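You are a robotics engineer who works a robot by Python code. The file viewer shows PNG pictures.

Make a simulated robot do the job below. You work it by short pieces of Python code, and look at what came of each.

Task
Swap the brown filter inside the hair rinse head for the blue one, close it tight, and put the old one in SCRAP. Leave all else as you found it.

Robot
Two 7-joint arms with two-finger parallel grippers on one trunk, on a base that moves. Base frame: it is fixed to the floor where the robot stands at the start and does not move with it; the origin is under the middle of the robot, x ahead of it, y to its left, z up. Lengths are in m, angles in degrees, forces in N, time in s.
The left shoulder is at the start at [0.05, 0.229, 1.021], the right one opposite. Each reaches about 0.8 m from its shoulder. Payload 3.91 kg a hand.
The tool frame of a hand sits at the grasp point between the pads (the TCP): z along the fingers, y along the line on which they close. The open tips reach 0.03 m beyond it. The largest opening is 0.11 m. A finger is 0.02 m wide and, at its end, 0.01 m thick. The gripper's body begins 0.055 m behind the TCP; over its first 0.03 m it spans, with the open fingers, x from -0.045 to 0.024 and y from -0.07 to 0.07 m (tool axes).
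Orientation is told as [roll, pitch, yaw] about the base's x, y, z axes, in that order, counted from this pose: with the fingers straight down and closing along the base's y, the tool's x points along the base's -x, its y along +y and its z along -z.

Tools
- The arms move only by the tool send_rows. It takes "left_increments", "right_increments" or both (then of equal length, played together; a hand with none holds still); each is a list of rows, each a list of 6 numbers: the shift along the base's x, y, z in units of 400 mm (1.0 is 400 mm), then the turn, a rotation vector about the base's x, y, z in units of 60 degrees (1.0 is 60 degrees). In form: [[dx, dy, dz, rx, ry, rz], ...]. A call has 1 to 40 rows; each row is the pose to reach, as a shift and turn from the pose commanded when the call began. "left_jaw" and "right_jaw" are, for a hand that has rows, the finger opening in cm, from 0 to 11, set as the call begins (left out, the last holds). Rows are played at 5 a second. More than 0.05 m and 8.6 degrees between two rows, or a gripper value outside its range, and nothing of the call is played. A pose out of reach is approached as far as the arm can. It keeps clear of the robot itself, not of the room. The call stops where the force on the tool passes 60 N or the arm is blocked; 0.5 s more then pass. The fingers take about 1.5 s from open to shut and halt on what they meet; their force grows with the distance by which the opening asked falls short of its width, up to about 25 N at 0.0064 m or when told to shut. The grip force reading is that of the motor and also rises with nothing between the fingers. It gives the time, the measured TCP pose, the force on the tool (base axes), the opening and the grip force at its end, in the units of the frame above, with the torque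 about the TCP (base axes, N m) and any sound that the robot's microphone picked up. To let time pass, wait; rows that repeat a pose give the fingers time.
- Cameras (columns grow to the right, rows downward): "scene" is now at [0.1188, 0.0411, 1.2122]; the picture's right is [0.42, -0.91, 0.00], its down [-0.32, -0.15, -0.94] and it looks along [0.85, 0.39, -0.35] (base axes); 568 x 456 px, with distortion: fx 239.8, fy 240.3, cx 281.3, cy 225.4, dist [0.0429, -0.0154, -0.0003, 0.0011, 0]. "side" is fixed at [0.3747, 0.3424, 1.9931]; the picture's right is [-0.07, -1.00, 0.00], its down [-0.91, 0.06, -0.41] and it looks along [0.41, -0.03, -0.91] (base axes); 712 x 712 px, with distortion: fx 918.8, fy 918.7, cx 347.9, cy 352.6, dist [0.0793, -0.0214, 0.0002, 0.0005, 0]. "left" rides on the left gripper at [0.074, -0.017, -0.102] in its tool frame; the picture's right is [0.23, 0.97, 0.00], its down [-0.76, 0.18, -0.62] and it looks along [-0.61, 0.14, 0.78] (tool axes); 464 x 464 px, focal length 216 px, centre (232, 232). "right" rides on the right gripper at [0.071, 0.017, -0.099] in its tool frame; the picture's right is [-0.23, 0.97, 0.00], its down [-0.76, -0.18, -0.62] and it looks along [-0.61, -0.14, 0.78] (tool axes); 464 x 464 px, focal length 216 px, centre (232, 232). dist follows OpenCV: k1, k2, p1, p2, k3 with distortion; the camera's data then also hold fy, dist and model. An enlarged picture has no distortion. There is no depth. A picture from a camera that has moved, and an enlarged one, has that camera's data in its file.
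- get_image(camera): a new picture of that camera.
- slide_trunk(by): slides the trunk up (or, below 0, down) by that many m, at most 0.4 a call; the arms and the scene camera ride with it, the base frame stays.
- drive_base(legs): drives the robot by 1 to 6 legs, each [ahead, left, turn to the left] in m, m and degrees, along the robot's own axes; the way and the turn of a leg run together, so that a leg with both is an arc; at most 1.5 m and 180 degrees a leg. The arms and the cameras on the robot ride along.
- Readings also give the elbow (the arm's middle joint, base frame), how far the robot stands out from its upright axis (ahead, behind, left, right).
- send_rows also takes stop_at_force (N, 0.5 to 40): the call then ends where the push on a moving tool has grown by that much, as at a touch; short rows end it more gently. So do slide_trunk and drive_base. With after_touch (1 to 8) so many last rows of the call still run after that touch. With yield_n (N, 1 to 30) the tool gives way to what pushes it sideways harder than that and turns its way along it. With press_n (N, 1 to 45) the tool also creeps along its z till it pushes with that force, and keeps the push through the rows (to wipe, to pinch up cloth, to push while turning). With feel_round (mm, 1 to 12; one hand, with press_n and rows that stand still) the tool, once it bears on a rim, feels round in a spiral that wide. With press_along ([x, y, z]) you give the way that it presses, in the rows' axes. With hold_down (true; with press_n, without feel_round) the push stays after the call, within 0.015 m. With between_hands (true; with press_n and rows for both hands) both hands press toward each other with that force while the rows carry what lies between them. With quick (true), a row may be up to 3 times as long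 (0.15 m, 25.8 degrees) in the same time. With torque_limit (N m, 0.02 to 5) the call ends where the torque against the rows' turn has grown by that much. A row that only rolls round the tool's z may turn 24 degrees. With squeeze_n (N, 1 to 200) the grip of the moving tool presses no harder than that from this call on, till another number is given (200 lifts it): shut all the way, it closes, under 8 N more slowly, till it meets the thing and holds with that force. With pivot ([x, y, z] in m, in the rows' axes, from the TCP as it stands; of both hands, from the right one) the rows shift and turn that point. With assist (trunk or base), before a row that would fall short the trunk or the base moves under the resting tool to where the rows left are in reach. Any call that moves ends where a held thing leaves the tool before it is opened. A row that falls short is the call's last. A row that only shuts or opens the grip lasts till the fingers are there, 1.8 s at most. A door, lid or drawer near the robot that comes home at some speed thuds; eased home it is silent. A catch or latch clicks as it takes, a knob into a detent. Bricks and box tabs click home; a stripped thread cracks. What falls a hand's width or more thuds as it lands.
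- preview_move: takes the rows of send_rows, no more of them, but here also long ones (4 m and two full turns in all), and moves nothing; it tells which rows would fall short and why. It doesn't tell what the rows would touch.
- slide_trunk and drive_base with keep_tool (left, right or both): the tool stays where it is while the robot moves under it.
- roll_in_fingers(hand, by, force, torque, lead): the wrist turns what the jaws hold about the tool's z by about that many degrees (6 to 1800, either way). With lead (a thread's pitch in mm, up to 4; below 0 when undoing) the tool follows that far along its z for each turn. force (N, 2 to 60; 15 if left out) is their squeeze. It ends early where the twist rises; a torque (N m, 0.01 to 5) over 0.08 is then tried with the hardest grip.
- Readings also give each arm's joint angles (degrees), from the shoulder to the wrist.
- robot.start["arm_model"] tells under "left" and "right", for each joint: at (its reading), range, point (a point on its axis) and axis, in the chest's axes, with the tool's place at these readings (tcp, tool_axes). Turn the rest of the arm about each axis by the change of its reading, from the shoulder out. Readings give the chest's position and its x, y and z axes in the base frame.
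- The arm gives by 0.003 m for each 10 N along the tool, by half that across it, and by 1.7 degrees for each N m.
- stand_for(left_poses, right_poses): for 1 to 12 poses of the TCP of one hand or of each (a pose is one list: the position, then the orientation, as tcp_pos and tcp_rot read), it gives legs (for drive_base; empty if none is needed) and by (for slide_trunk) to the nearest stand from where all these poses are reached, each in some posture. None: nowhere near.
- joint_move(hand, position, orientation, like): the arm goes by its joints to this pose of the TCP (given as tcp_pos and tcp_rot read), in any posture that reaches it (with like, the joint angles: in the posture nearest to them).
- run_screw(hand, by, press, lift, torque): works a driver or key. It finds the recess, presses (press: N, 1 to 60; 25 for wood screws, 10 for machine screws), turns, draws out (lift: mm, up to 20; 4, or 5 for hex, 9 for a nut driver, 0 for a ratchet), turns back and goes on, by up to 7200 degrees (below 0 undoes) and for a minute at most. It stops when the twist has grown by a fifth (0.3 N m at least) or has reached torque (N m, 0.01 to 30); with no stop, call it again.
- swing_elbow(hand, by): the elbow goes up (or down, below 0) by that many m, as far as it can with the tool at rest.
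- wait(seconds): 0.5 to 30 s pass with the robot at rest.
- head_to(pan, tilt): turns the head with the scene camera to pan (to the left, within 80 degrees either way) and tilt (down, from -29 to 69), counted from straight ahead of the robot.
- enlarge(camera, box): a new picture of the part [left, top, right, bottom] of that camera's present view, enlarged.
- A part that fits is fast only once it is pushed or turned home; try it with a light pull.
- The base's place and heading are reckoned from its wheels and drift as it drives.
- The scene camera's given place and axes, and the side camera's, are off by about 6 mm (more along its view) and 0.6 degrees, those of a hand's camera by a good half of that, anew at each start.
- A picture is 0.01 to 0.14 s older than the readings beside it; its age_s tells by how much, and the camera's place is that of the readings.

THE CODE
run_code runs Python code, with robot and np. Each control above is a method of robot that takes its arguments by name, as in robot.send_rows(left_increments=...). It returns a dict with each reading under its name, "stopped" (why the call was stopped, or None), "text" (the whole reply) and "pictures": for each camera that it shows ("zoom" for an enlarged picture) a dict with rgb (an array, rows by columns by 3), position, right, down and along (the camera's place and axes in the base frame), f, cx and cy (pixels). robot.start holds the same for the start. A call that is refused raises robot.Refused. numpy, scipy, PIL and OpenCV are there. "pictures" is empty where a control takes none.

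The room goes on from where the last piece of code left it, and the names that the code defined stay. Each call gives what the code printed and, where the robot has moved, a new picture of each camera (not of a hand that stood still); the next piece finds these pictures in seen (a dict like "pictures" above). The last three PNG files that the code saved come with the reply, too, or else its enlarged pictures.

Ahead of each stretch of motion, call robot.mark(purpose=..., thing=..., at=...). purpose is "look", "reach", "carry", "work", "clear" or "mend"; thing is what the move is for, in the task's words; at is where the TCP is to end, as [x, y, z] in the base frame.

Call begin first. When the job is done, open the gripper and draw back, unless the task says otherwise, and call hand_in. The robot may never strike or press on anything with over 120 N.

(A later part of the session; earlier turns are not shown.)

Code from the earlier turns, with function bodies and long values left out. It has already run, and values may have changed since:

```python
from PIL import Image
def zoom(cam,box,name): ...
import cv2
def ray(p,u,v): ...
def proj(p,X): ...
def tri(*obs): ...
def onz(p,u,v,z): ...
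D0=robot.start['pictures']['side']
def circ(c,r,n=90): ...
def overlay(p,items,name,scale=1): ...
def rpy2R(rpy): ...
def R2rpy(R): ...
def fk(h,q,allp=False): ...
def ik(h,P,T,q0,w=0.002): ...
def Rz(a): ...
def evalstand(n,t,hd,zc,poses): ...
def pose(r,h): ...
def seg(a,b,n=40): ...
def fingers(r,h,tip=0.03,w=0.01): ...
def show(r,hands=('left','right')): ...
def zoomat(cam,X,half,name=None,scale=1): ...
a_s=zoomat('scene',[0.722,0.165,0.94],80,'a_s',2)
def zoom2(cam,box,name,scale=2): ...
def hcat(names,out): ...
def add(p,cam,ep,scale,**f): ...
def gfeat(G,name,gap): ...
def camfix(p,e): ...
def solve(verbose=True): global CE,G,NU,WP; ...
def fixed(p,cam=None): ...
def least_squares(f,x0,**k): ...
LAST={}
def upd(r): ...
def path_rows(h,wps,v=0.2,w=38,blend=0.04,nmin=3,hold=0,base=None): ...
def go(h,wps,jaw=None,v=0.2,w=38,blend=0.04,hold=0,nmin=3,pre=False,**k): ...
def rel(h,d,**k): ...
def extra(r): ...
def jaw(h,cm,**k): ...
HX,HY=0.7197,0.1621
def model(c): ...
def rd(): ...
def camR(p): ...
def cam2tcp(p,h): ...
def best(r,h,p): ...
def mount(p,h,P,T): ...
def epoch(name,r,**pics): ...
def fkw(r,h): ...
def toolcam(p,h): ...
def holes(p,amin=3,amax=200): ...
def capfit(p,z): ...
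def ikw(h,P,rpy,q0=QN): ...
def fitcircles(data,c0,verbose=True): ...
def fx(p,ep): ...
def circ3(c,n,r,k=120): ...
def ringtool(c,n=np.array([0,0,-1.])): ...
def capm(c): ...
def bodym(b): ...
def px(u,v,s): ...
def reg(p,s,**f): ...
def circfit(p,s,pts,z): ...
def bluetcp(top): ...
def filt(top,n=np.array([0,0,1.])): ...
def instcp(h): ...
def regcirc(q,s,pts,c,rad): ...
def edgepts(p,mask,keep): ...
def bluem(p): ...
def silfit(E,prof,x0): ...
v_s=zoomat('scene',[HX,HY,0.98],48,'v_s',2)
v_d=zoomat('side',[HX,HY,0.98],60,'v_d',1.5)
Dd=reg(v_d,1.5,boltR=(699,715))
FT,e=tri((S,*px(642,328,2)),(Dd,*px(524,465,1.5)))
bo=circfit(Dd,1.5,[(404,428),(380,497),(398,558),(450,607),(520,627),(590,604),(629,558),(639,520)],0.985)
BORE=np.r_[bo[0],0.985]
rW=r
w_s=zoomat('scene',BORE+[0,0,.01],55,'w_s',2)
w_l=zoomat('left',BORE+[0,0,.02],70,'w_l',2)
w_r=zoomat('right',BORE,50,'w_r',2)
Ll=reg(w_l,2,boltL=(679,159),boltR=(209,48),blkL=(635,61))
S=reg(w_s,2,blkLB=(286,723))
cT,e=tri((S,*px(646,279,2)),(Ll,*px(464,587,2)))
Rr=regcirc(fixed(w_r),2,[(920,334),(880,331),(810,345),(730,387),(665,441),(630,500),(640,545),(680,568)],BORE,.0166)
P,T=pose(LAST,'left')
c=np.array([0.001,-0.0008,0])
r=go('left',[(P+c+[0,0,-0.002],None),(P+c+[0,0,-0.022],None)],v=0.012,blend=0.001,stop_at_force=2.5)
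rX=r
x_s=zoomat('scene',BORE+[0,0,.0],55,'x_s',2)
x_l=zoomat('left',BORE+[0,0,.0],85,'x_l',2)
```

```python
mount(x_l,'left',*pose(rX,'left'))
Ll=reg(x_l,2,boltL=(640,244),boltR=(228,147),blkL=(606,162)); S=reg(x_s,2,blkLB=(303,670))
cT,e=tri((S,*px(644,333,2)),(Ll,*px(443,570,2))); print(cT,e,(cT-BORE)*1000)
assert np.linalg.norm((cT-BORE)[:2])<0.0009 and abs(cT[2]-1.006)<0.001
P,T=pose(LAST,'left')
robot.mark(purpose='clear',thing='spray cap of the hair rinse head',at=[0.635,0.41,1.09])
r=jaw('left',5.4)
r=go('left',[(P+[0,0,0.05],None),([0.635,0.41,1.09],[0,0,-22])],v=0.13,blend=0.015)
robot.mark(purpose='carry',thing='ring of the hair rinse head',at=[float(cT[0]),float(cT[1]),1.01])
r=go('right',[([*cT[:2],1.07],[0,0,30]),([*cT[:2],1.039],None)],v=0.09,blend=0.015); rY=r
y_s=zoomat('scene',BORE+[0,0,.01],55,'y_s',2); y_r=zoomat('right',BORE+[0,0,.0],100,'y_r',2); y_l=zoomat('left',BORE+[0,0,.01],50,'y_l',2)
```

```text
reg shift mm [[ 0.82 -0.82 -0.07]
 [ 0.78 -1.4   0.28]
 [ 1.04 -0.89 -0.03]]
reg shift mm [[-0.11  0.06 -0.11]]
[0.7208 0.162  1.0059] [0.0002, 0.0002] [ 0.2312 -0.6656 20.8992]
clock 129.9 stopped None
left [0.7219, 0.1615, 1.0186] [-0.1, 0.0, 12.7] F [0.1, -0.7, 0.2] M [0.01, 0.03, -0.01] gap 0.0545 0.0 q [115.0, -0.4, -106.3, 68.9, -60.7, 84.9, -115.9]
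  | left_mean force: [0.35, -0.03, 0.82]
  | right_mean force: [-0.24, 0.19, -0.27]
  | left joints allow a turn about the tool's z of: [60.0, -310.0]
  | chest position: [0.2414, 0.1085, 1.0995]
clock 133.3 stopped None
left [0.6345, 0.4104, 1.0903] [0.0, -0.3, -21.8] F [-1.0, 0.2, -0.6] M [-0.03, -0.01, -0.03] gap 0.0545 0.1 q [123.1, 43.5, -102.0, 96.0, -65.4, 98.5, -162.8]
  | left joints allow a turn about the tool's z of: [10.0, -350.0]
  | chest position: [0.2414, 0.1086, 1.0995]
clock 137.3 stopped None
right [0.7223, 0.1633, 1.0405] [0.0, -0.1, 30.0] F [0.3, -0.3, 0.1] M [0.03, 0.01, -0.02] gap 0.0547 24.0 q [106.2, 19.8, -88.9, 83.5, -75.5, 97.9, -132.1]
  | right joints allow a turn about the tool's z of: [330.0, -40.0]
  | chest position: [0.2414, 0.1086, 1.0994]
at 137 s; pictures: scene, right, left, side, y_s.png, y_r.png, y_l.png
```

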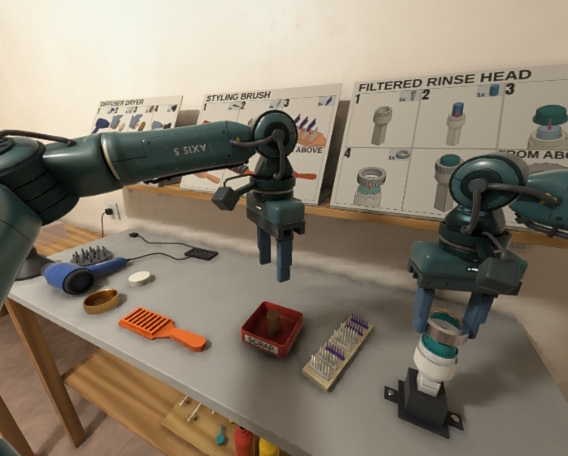

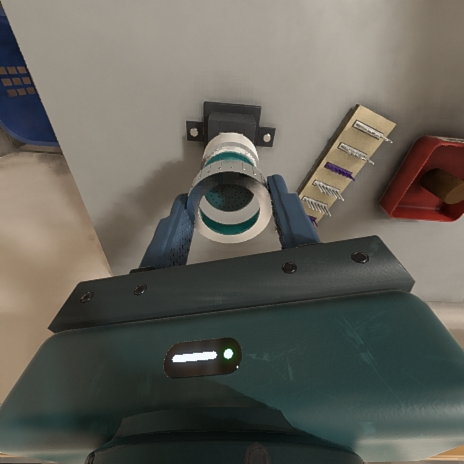

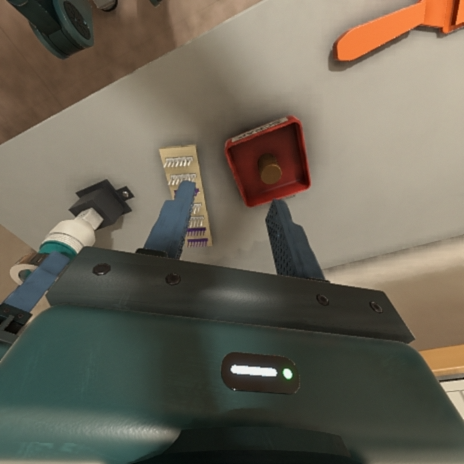

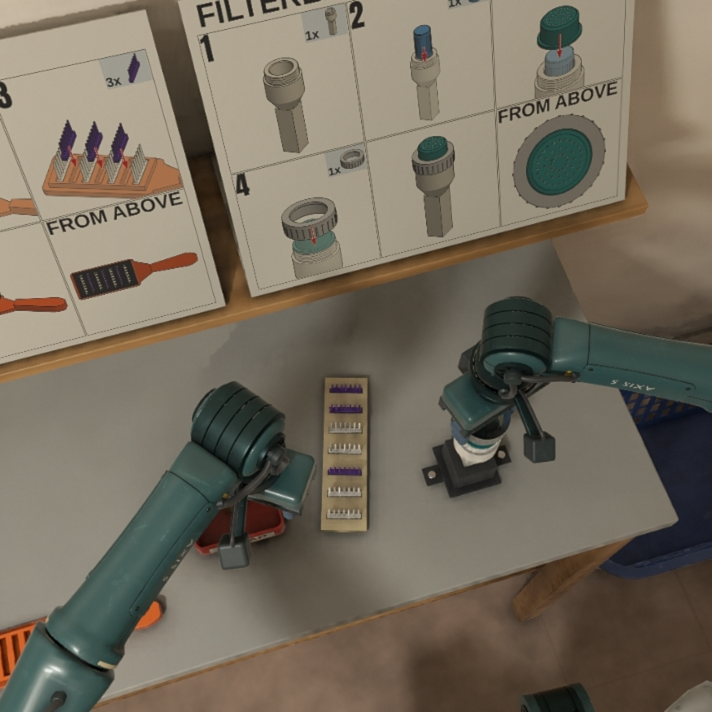

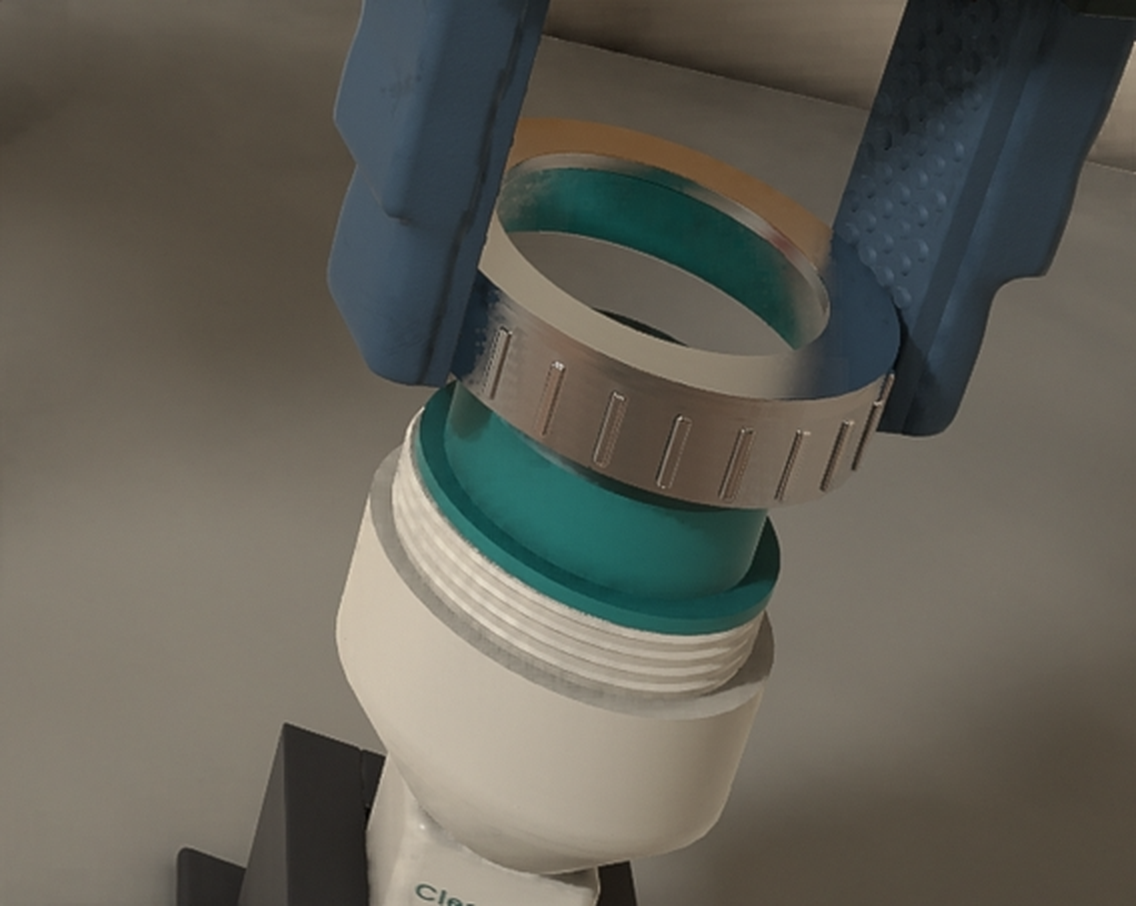

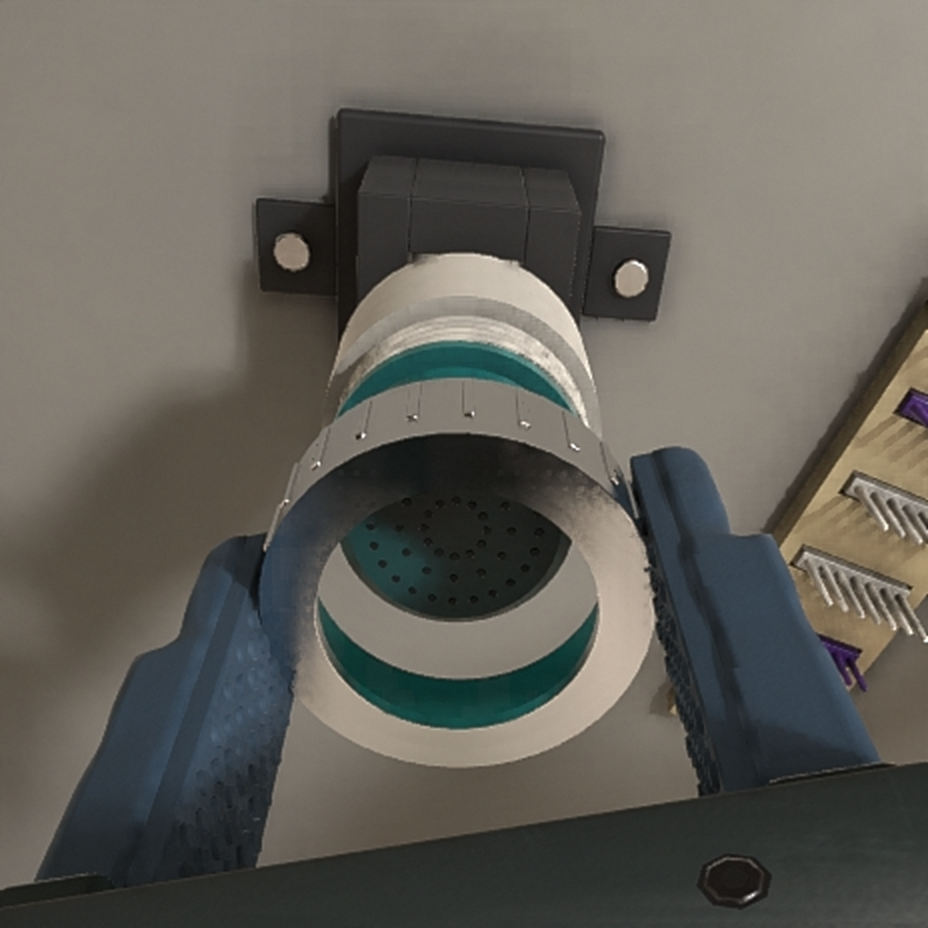

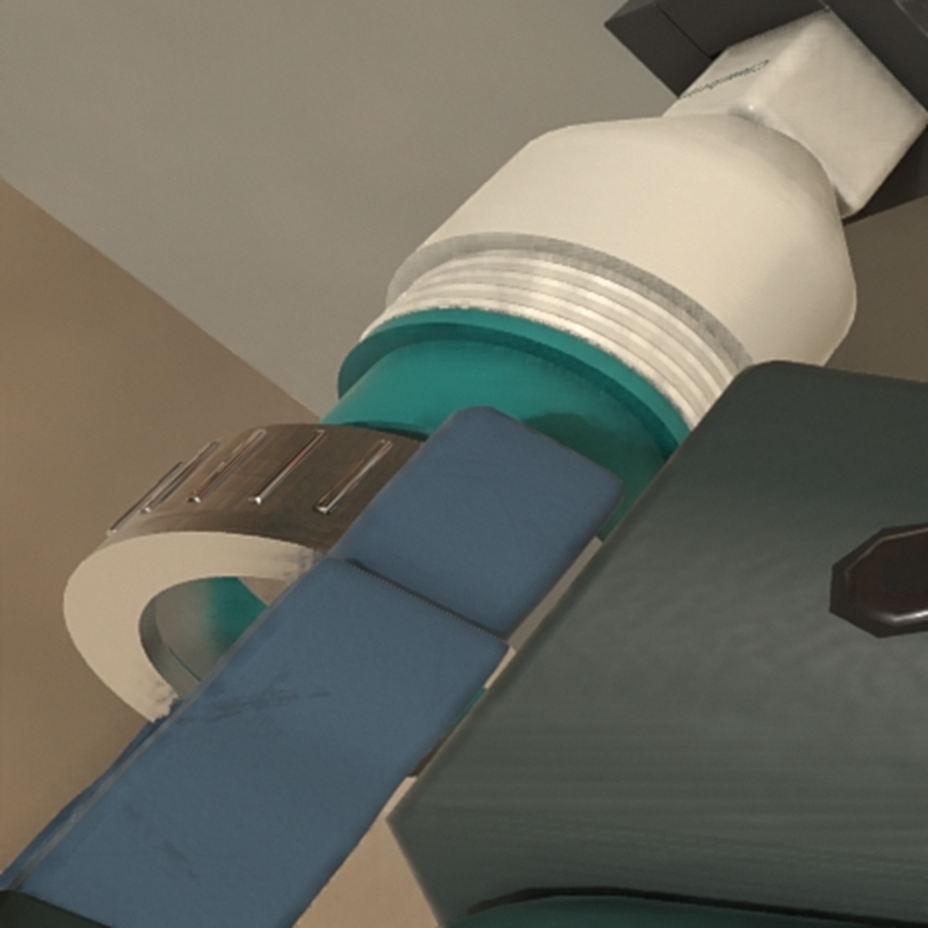

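```python
mount(y_r,'right',*pose(rY,'right')); mount(y_l,'left',*pose(rY,'left'))
Rr=reg(y_r,2,boltL=(631,279),boltR=(291,252),blkL=(581,211),blkR=(358,193)); S=reg(y_s,2,blkLB=(286,723)); Ll=reg(y_l,2,blkR=(605,23))
print('cap by right cam',onz(Rr,*px(455.5,528,2),1.006))
data=[(S,2,.0278,0,[(560,117),(640,131),(740,168),(820,219),(899,330),(880,377),(820,398),(750,399),(650,375),(550,325),(490,282)]),
(S,2,.0202,0,[(580,152),(520,165),(496,203),(520,253),(600,311),(680,343),(750,356),(805,345),(830,307),(800,247),(740,203),(660,167)]),
(Rr,2,.0278,0,[(460,433),(360,458),(290,517),(560,461),(625,522),(655,610),(620,699),(550,748),(460,767),(370,750),(300,700)]),
(Rr,2,.0202,0,[(316,600),(330,661),(380,709),(455,728),(530,711),(580,665),(599,605)]),
(Ll,2,.0278,0,[(300,545),(200,531),(120,541),(75,572),(63,608),(85,660),(140,714)])]
rc2,rn2=fitcircles(data,[HX,HY,1.03]); print('offset to bore',(rc2-BORE)*1000,'to cap',(rc2-cT)*1000)
it=[(circ3(rc2,rn2,.0278),'red'),(circ3(rc2,rn2,.0202),'red'),(circ3(rc2-rn2*.017,rn2,.0278),'red')]+capm(cT)[2:]
overlay(S,it,'t1',1.5); overlay(Ll,it,'t2',1.5); hcat(['t1','t2'],'o1')
```

```text
reg shift mm [[-0.02  0.23  0.05]
 [-0.27 -0.13 -0.07]
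 [ 0.16 -0.02  0.02]
 [-0.07  0.12 -0.02]]
reg shift mm [[-0.08  0.14 -0.07]]
reg shift mm [[-0.08 -0.26  0.21]]
cap by right cam [0.7206 0.1622 1.006 ]
c [0.7217 0.163  1.0305] n [-0.0012  0.0028  1.    ] tilt 0.17600038048443722 toward 113.41976979360368 rms mm 0.3529887685791566 mean -0.10020586943029497
offset to bore [ 1.1386  0.3355 45.5404] to cap [ 0.9074  1.0011 24.6412]
at 137 s; pictures: o1.png
```

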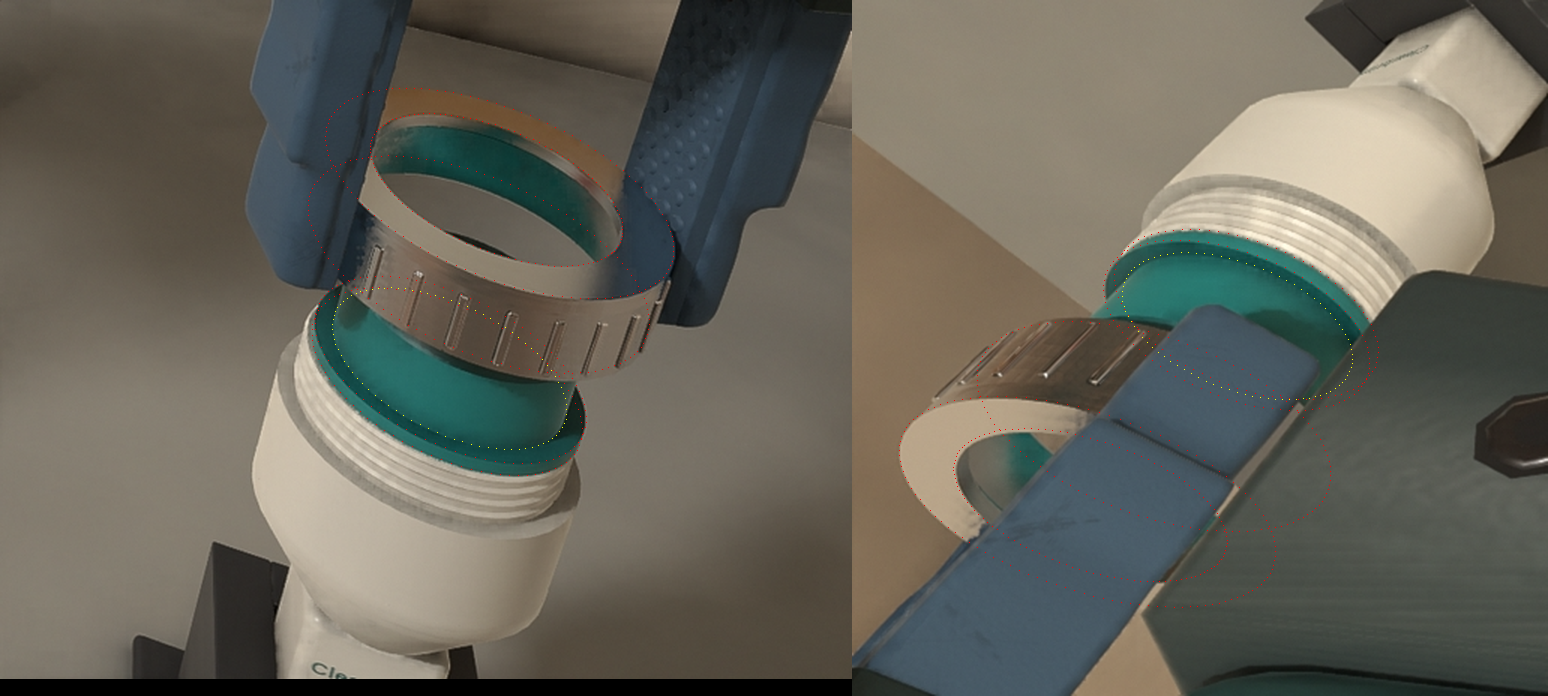

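```python
P,T=pose(LAST,'right'); c=np.array([-0.00105,-0.0006,0])
r=go('right',[(P+c+[0,0,-0.003],None),(P+c+[0,0,-0.037],None)],v=0.014,blend=0.001,stop_at_force=3); rZ=r
z_s=zoomat('scene',BORE+[0,0,.0],55,'z_s',2); z_r=zoomat('right',BORE+[0,0,.0],100,'z_r',2)
print(capfit(toolcam(z_r,'right'),LAST['right_tcp_pos'][2]-1.006))
```

```text
clock 140.8 stopped stopped in row 15 (right hand): the force on the tool changed by as much as was asked; the commanded pose now lies on the row's line, as far along as the tool got
right [0.7196, 0.1626, 1.0076] [0.1, -0.2, 30.0] F [-0.3, 1.0, 0.4] M [0.02, -0.05, -0.02] gap 0.0547 24.4 q [103.1, 20.9, -90.3, 86.6, -78.0, 94.8, -130.9]
  | right joints allow a turn about the tool's z of: [330.0, -40.0]
  | chest position: [0.2414, 0.1085, 1.0994]
  | stopped in row 15 (right hand): the force on the tool changed by as much as was asked; the commanded pose now lies on the row's line, as far along as the tool got
(array([ 0.0007, -0.0003]), np.float64(0.013395125284310748), 24, np.float64(2.7284666106203695e-05))
at 141 s; pictures: scene, right, side, z_s.png, z_r.png
```

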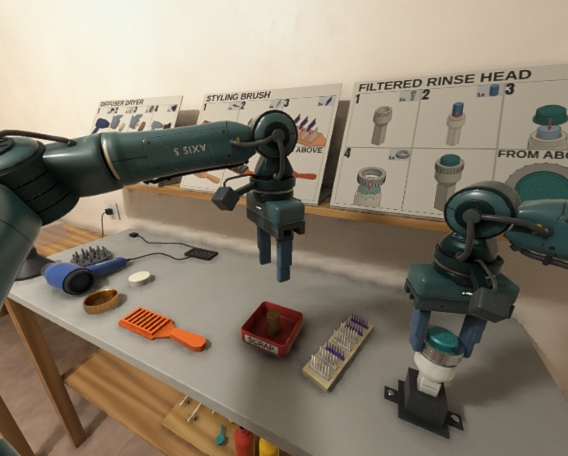

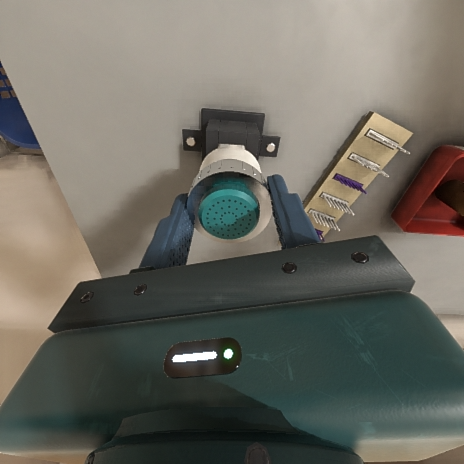

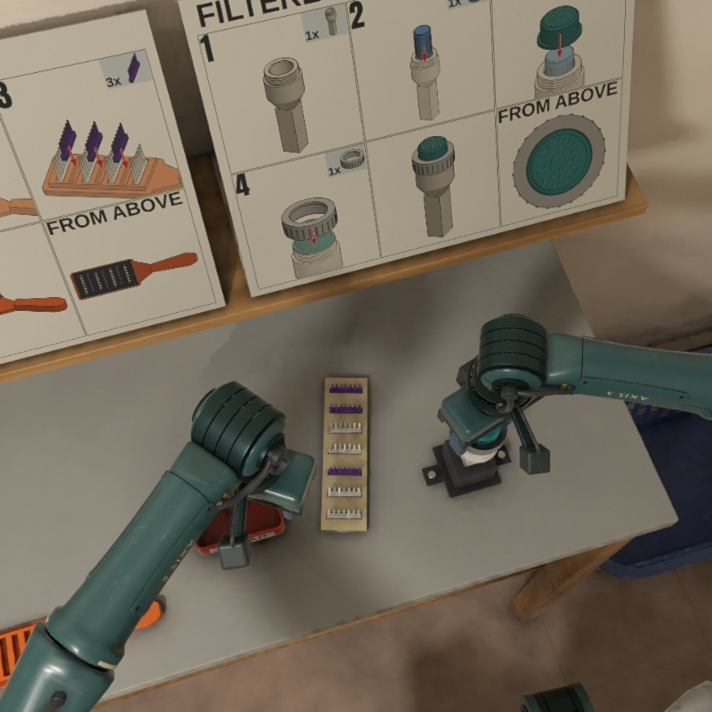

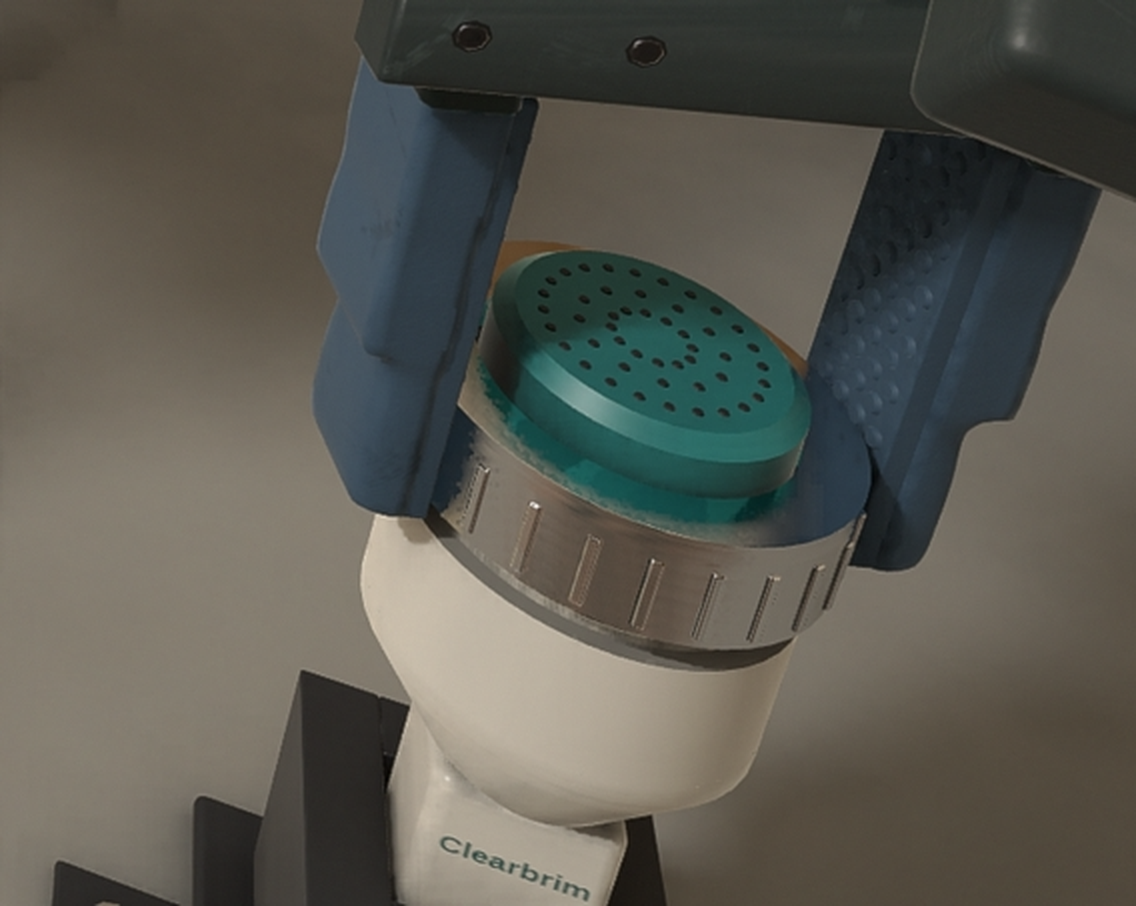

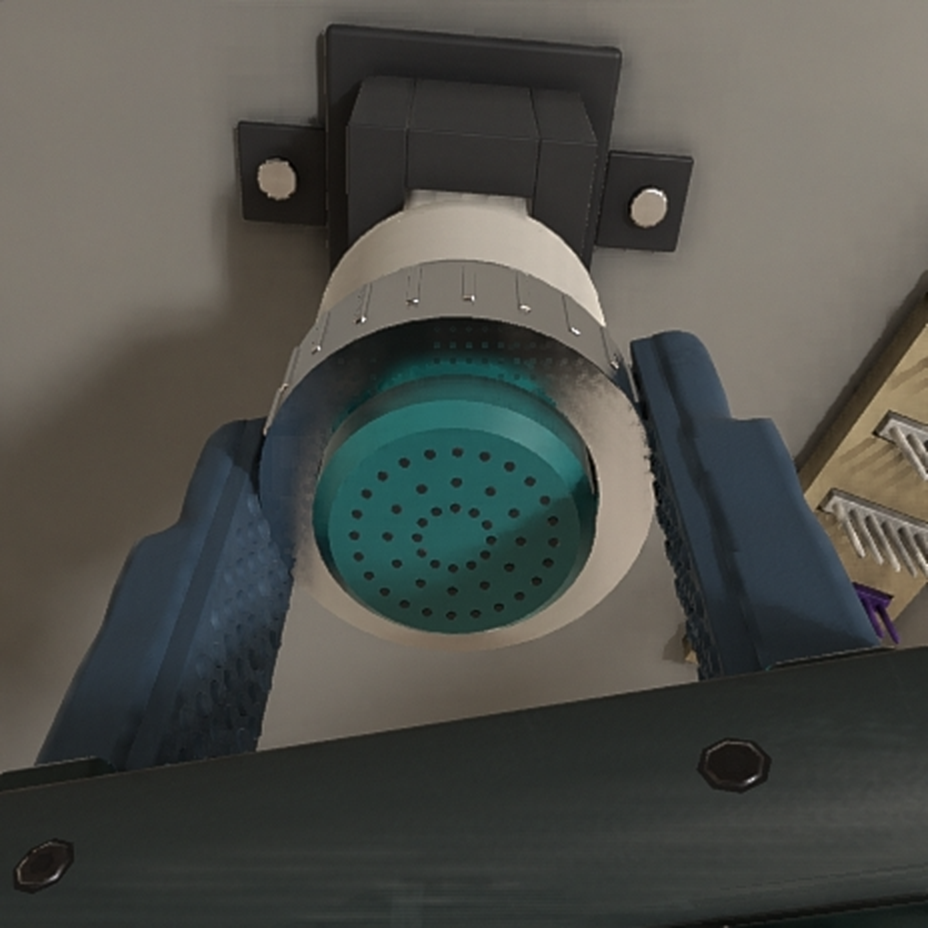

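```python
robot.mark(purpose='work',thing='ring of the hair rinse head',at=[0.7206,0.1624,1.002])
r=upd(robot.roll_in_fingers(hand='right',by=900,force=25,torque=1.0,lead=3)); show(r); extra(r); rTight=r
aa_s=zoomat('scene',BORE+[0,0,.0],55,'aa_s',2); aa_r=zoomat('right',BORE+[0,0,.0],100,'aa_r',2); aa_l=zoomat('left',BORE+[0,0,.0],50,'aa_l',2)
```

```text
clock 171.7 stopped it turns too hard, or the strokes slip, at about 0.73 N m
left [0.6347, 0.4099, 1.0903] [0.0, -0.3, -21.8] F [-0.2, -0.5, 0.7] M [-0.01, -0.01, 0.02] gap 0.0545 0.0 q [123.1, 43.4, -102.0, 95.9, -65.4, 98.5, -162.7]
right [0.7205, 0.1621, 1.0016] [0.1, 0.1, -160.3] F [-0.3, -0.7, 0.1] M [0.0, -0.01, 0.01] gap 0.0695 0.1 q [105.9, 20.5, -95.2, 86.6, -75.3, 91.3, 58.7]
  | left_mean force: [0.1, 0.1, -0.03]
  | right_mean force: [-0.23, 0.3, -0.21]
  | chest position: [0.2414, 0.1085, 1.0994]
  | fingers rolled: 769.0
  | strokes: 6
  | stopped: it turns too hard, or the strokes slip, at about 0.73 N m
at 172 s; pictures: scene, right, side, aa_s.png, aa_r.png, aa_l.png
```

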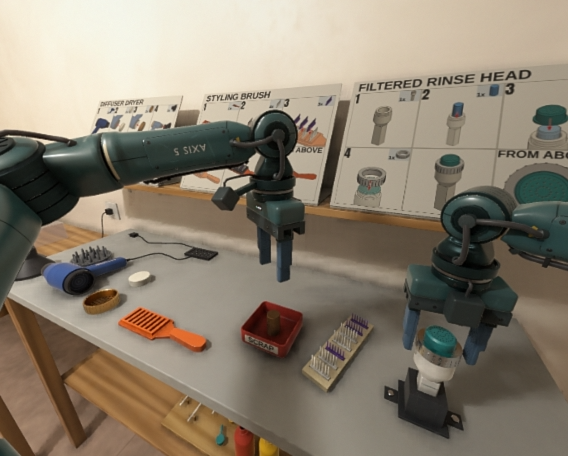

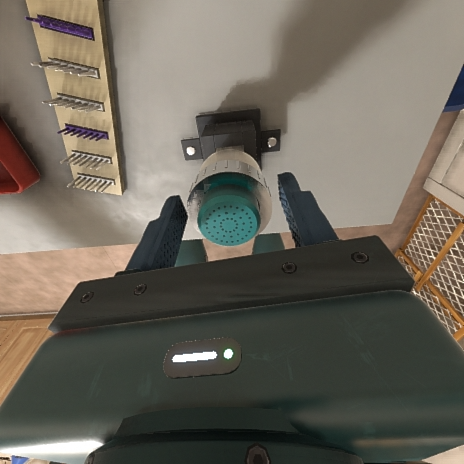

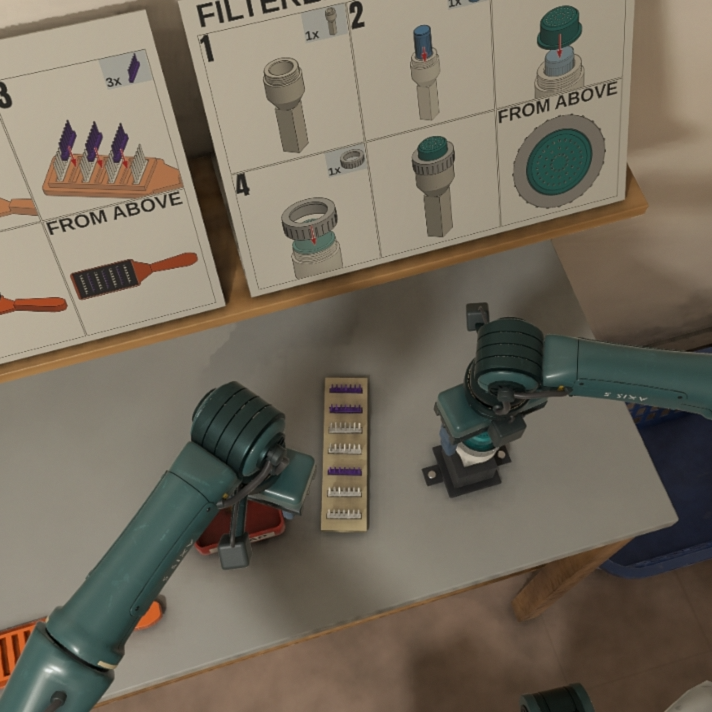

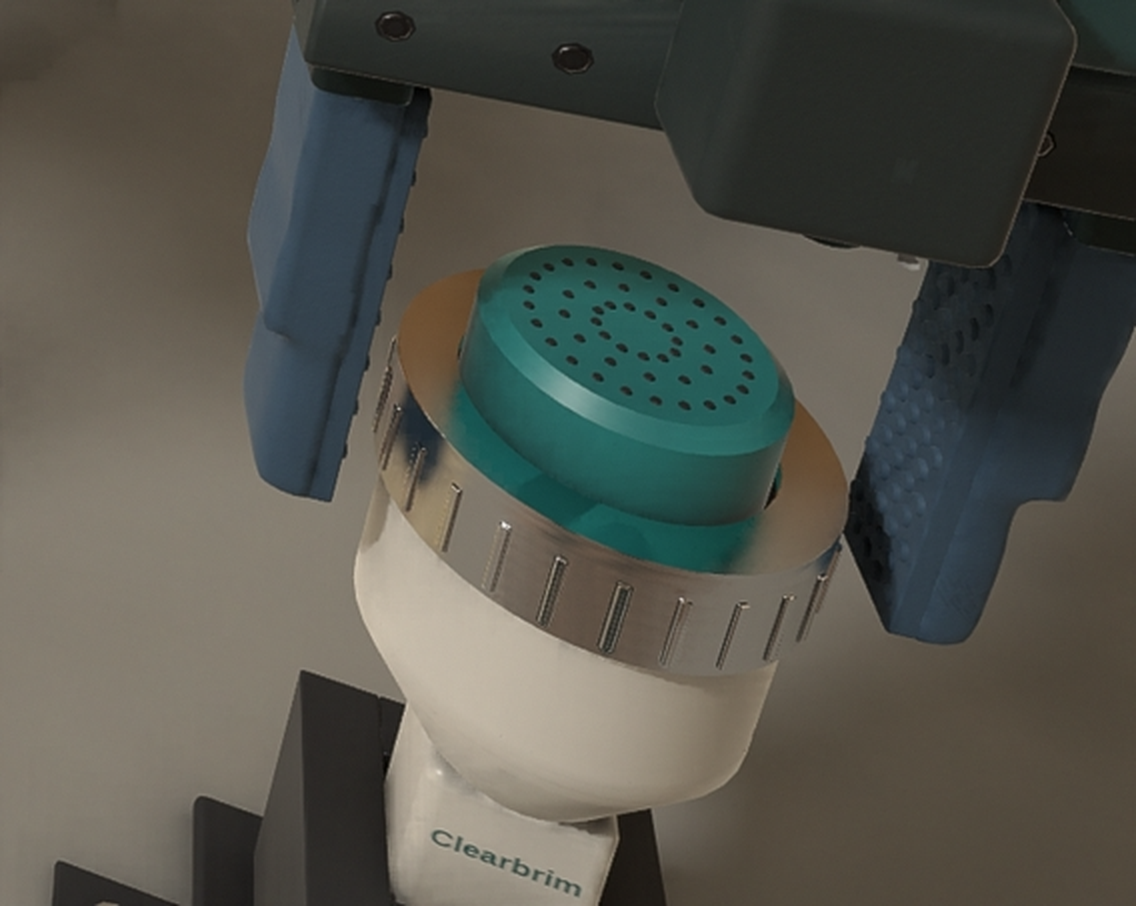

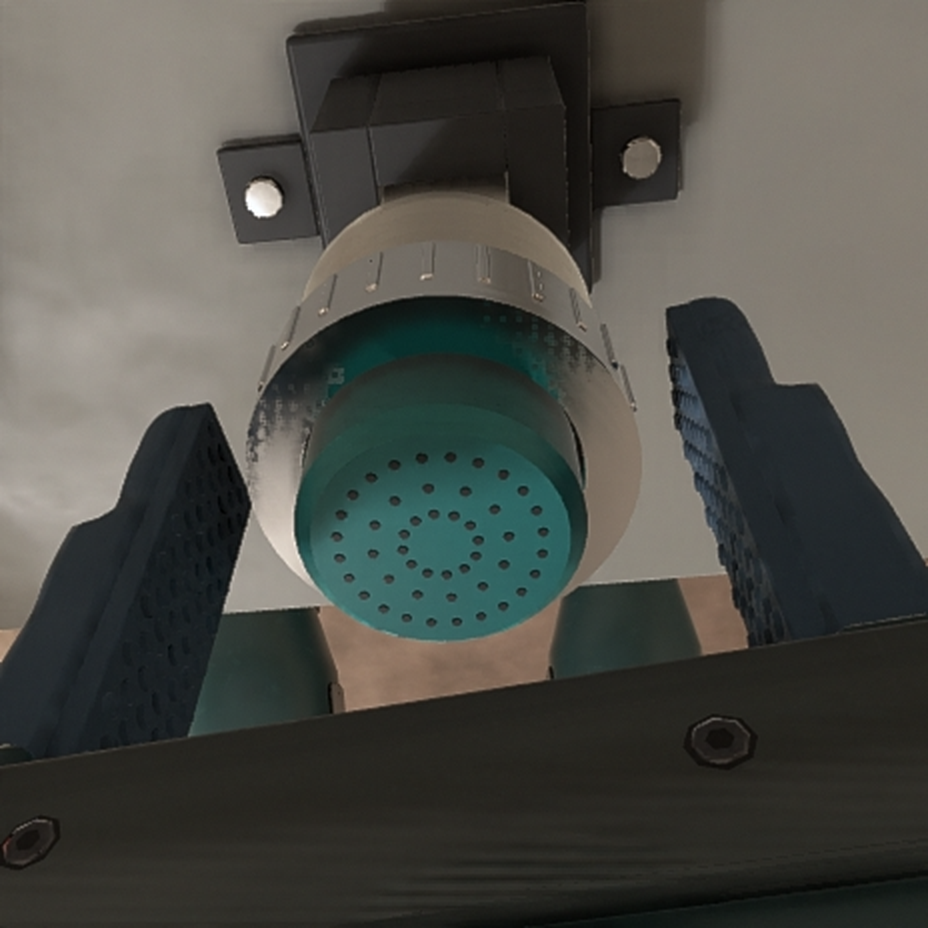

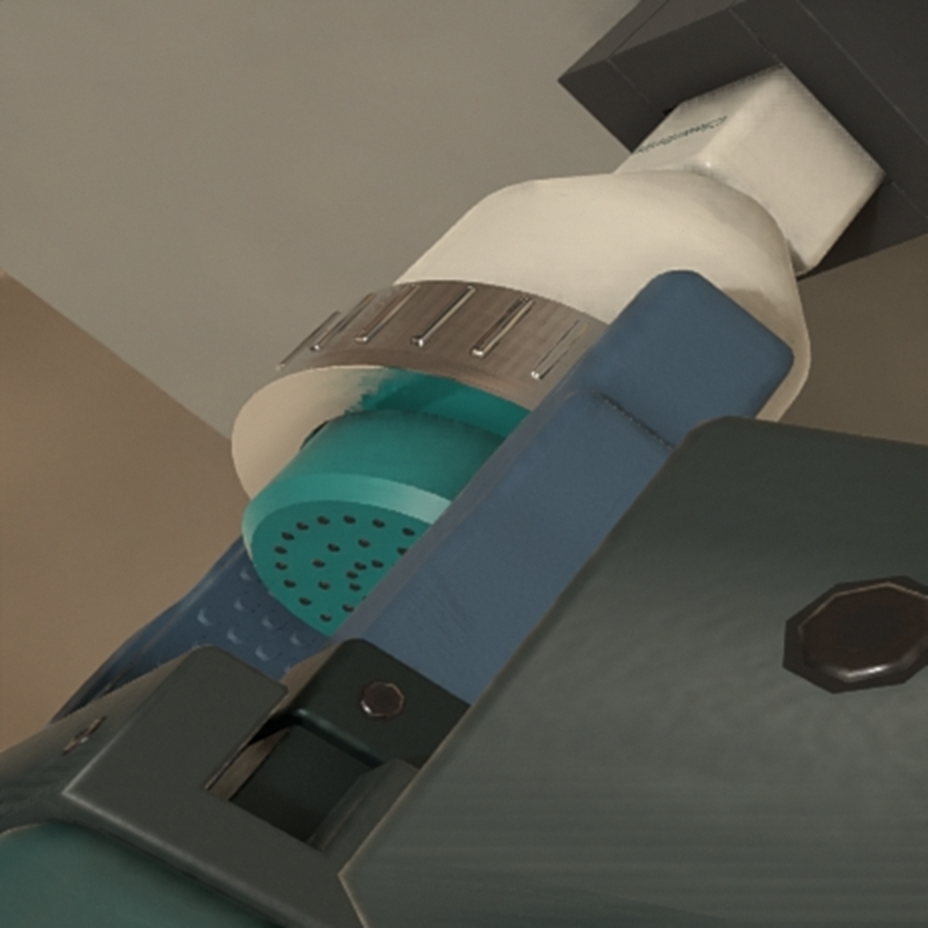

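```python
S=reg(aa_s,2,blkLB=(303,670)); mount(aa_r,'right',*pose(rTight,'right')); Rr=reg(aa_r,2,boltL=(264,198),boltR=(642,158),blkLB=(310,132))
cE,e=tri((S,*px(637,331,2)),(Rr,*px(441,545,2))); print('cap now',cE,e,'at start',WP['cap'])
def warp(src,dst):
    s=dst['f']/src['f']; M=np.array([[s,0,dst['cx']-s*src['cx']],[0,s,dst['cy']-s*src['cy']]]); return cv2.warpAffine(src['rgb'],M,dst['rgb'].shape[1::-1],flags=cv2.INTER_CUBIC)
A=dict(aa_s); A['rgb']=warp(a_s,aa_s)
def hc(p):
    sub=dict(p); im=p['rgb'].copy(); im[:115]=0; im[:,410:]=0; sub['rgb']=im; H=holes(sub); return H[(H[:,1]<210)].mean(0),len(H)
h0,h1=hc(A),hc(aa_s); print(h0,h1); d=h1[0]-h0[0]
a=cv2.warpAffine(A['rgb'],np.array([[1,0,d[0]],[0,1,d[1]]]),A['rgb'].shape[1::-1],flags=cv2.INTER_CUBIC); b=aa_s['rgb']
crop=lambda x:cv2.resize(x[105:425,160:440],None,fx=2,fy=2,interpolation=cv2.INTER_CUBIC)
Image.fromarray(np.hstack([crop(a),crop(b),crop(((a.astype(int)+b)//2).astype(np.uint8))])).save('cmp.png')
```

```text
reg shift mm [[-0.07  0.06 -0.06]]
reg shift mm [[-0.17  1.05  0.21]
 [-0.24  0.57 -0.06]
 [ 0.09  0.68  0.05]]
cap now [0.7206 0.163  1.0061] [0.0001, 0.0001] at start [0.7208 0.1626 1.0059]
(array([318.4235, 167.2989]), 50) (array([318.1276, 165.5848]), 48)
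at 172 s; pictures: cmp.png
```

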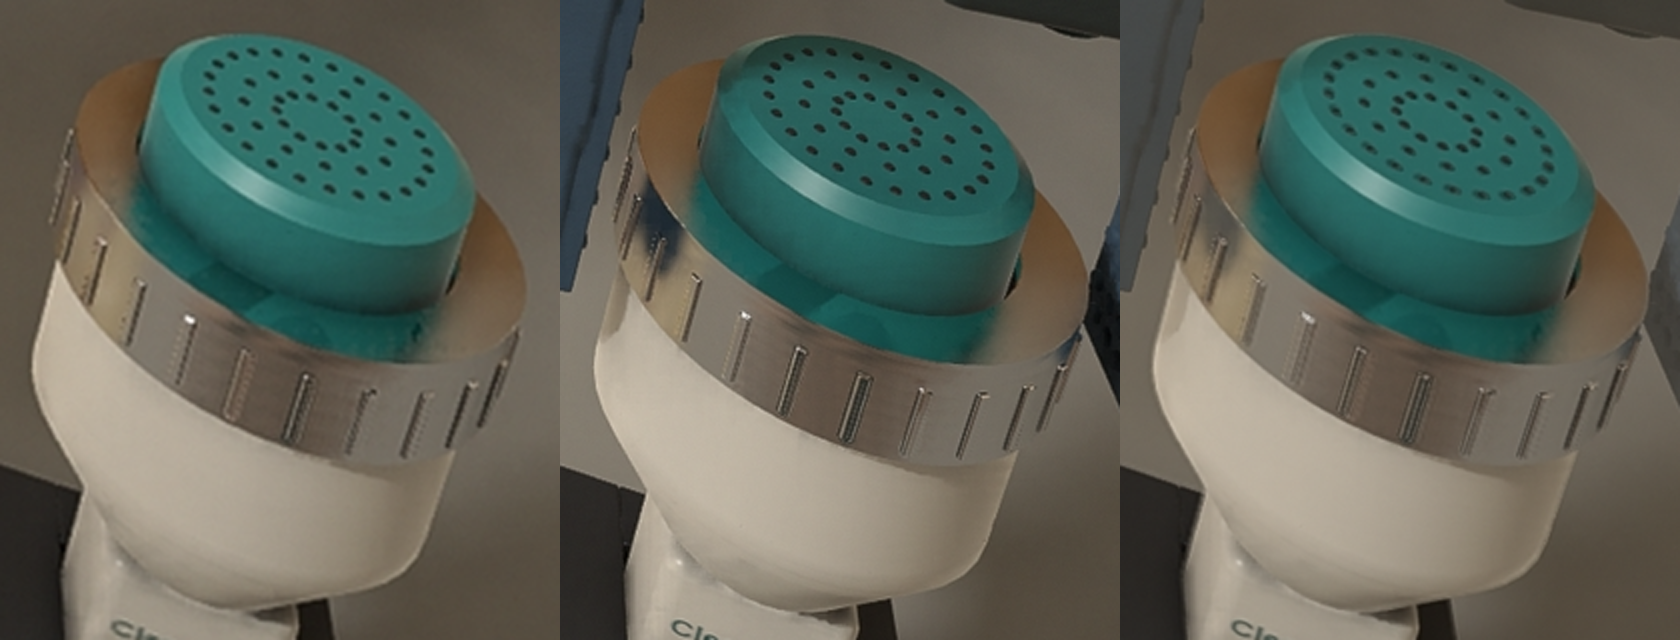

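```python
P,T=pose(LAST,'right')
robot.mark(purpose='clear',thing='hair rinse head',at=[0.63,0.03,1.10])
r=go('right',[(P+[0,0,0.07],None),([0.63,0.03,1.10],[0,0,-130])],v=0.12,blend=0.015,jaw=9)
e1=zoomat('side',[0.705,0.31,0.90],190,'e1',1.3)
a=D0['rgb']; b=robot.get_image(camera='side')['pictures']['side']['rgb']
Image.fromarray(((a.astype(int)+b)//2).astype(np.uint8)).save('e2.png')
```

```text
clock 174.5 stopped None
right [0.6291, 0.0303, 1.0988] [0.2, 0.1, -130.1] F [-0.3, 0.3, 0.8] M [0.02, -0.01, -0.01] gap 0.0901 0.1 q [114.5, 44.6, -81.7, 113.2, -63.1, 105.5, 36.6]
  | right joints allow a turn about the tool's z of: [160.0, -210.0]
  | chest position: [0.2415, 0.1086, 1.0994]
at 174 s; pictures: scene, right, side, e1.png, e2.png
```

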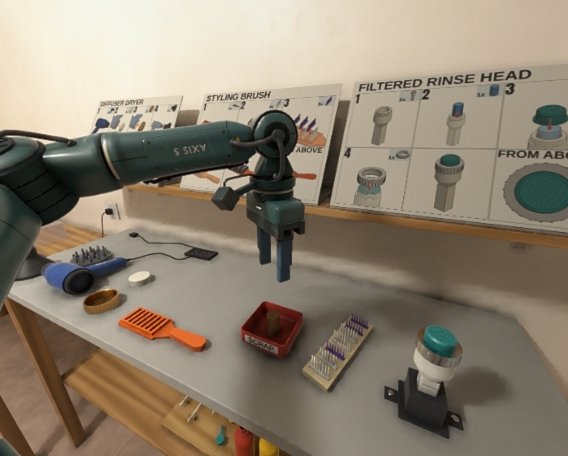

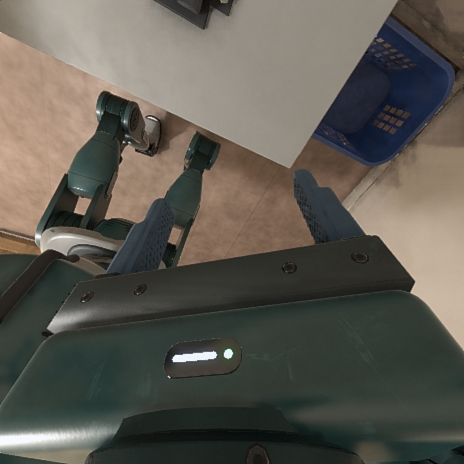

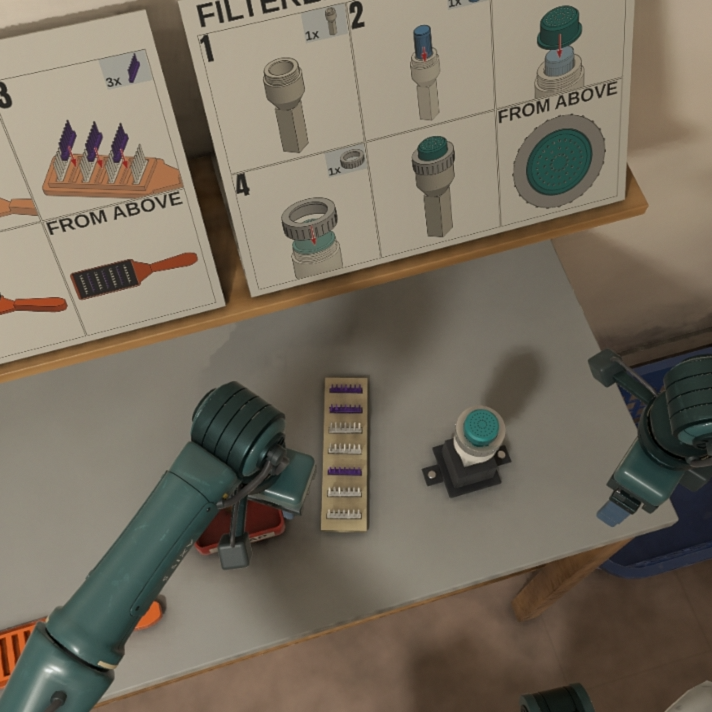

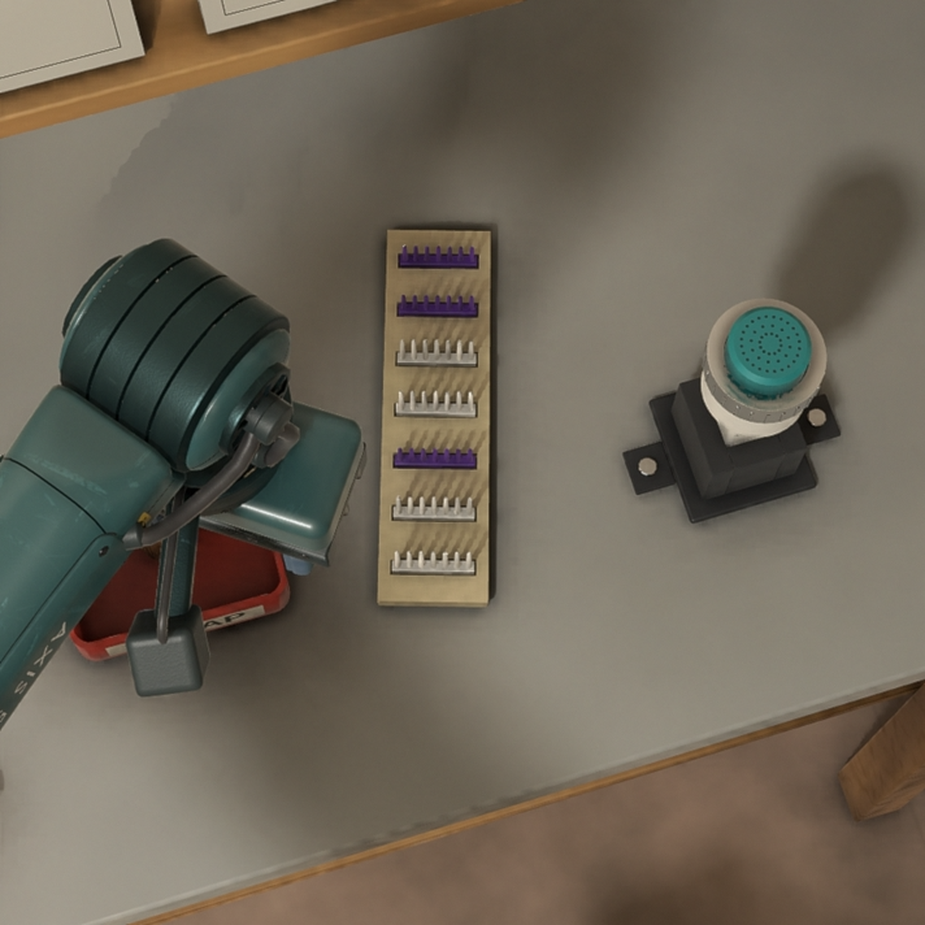

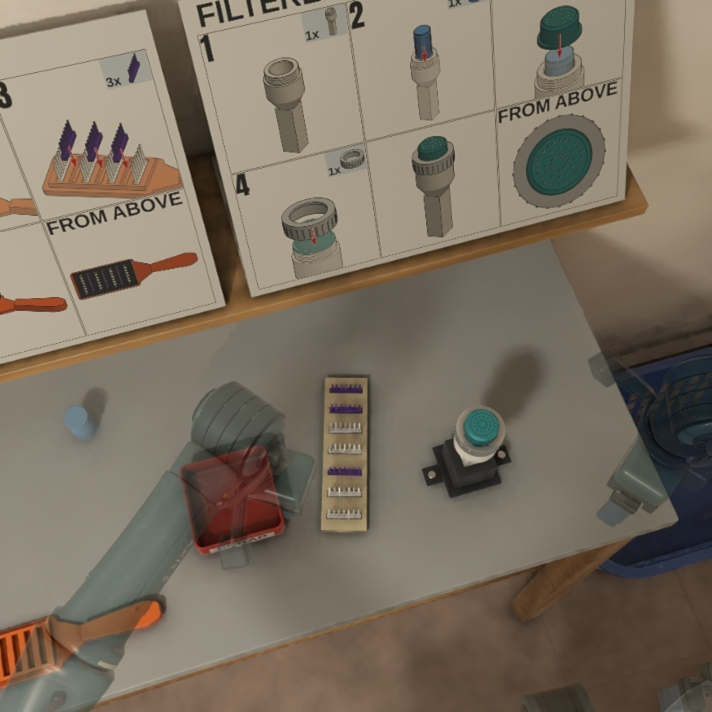

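Request:
hand_in()

```text
Handed in.
```

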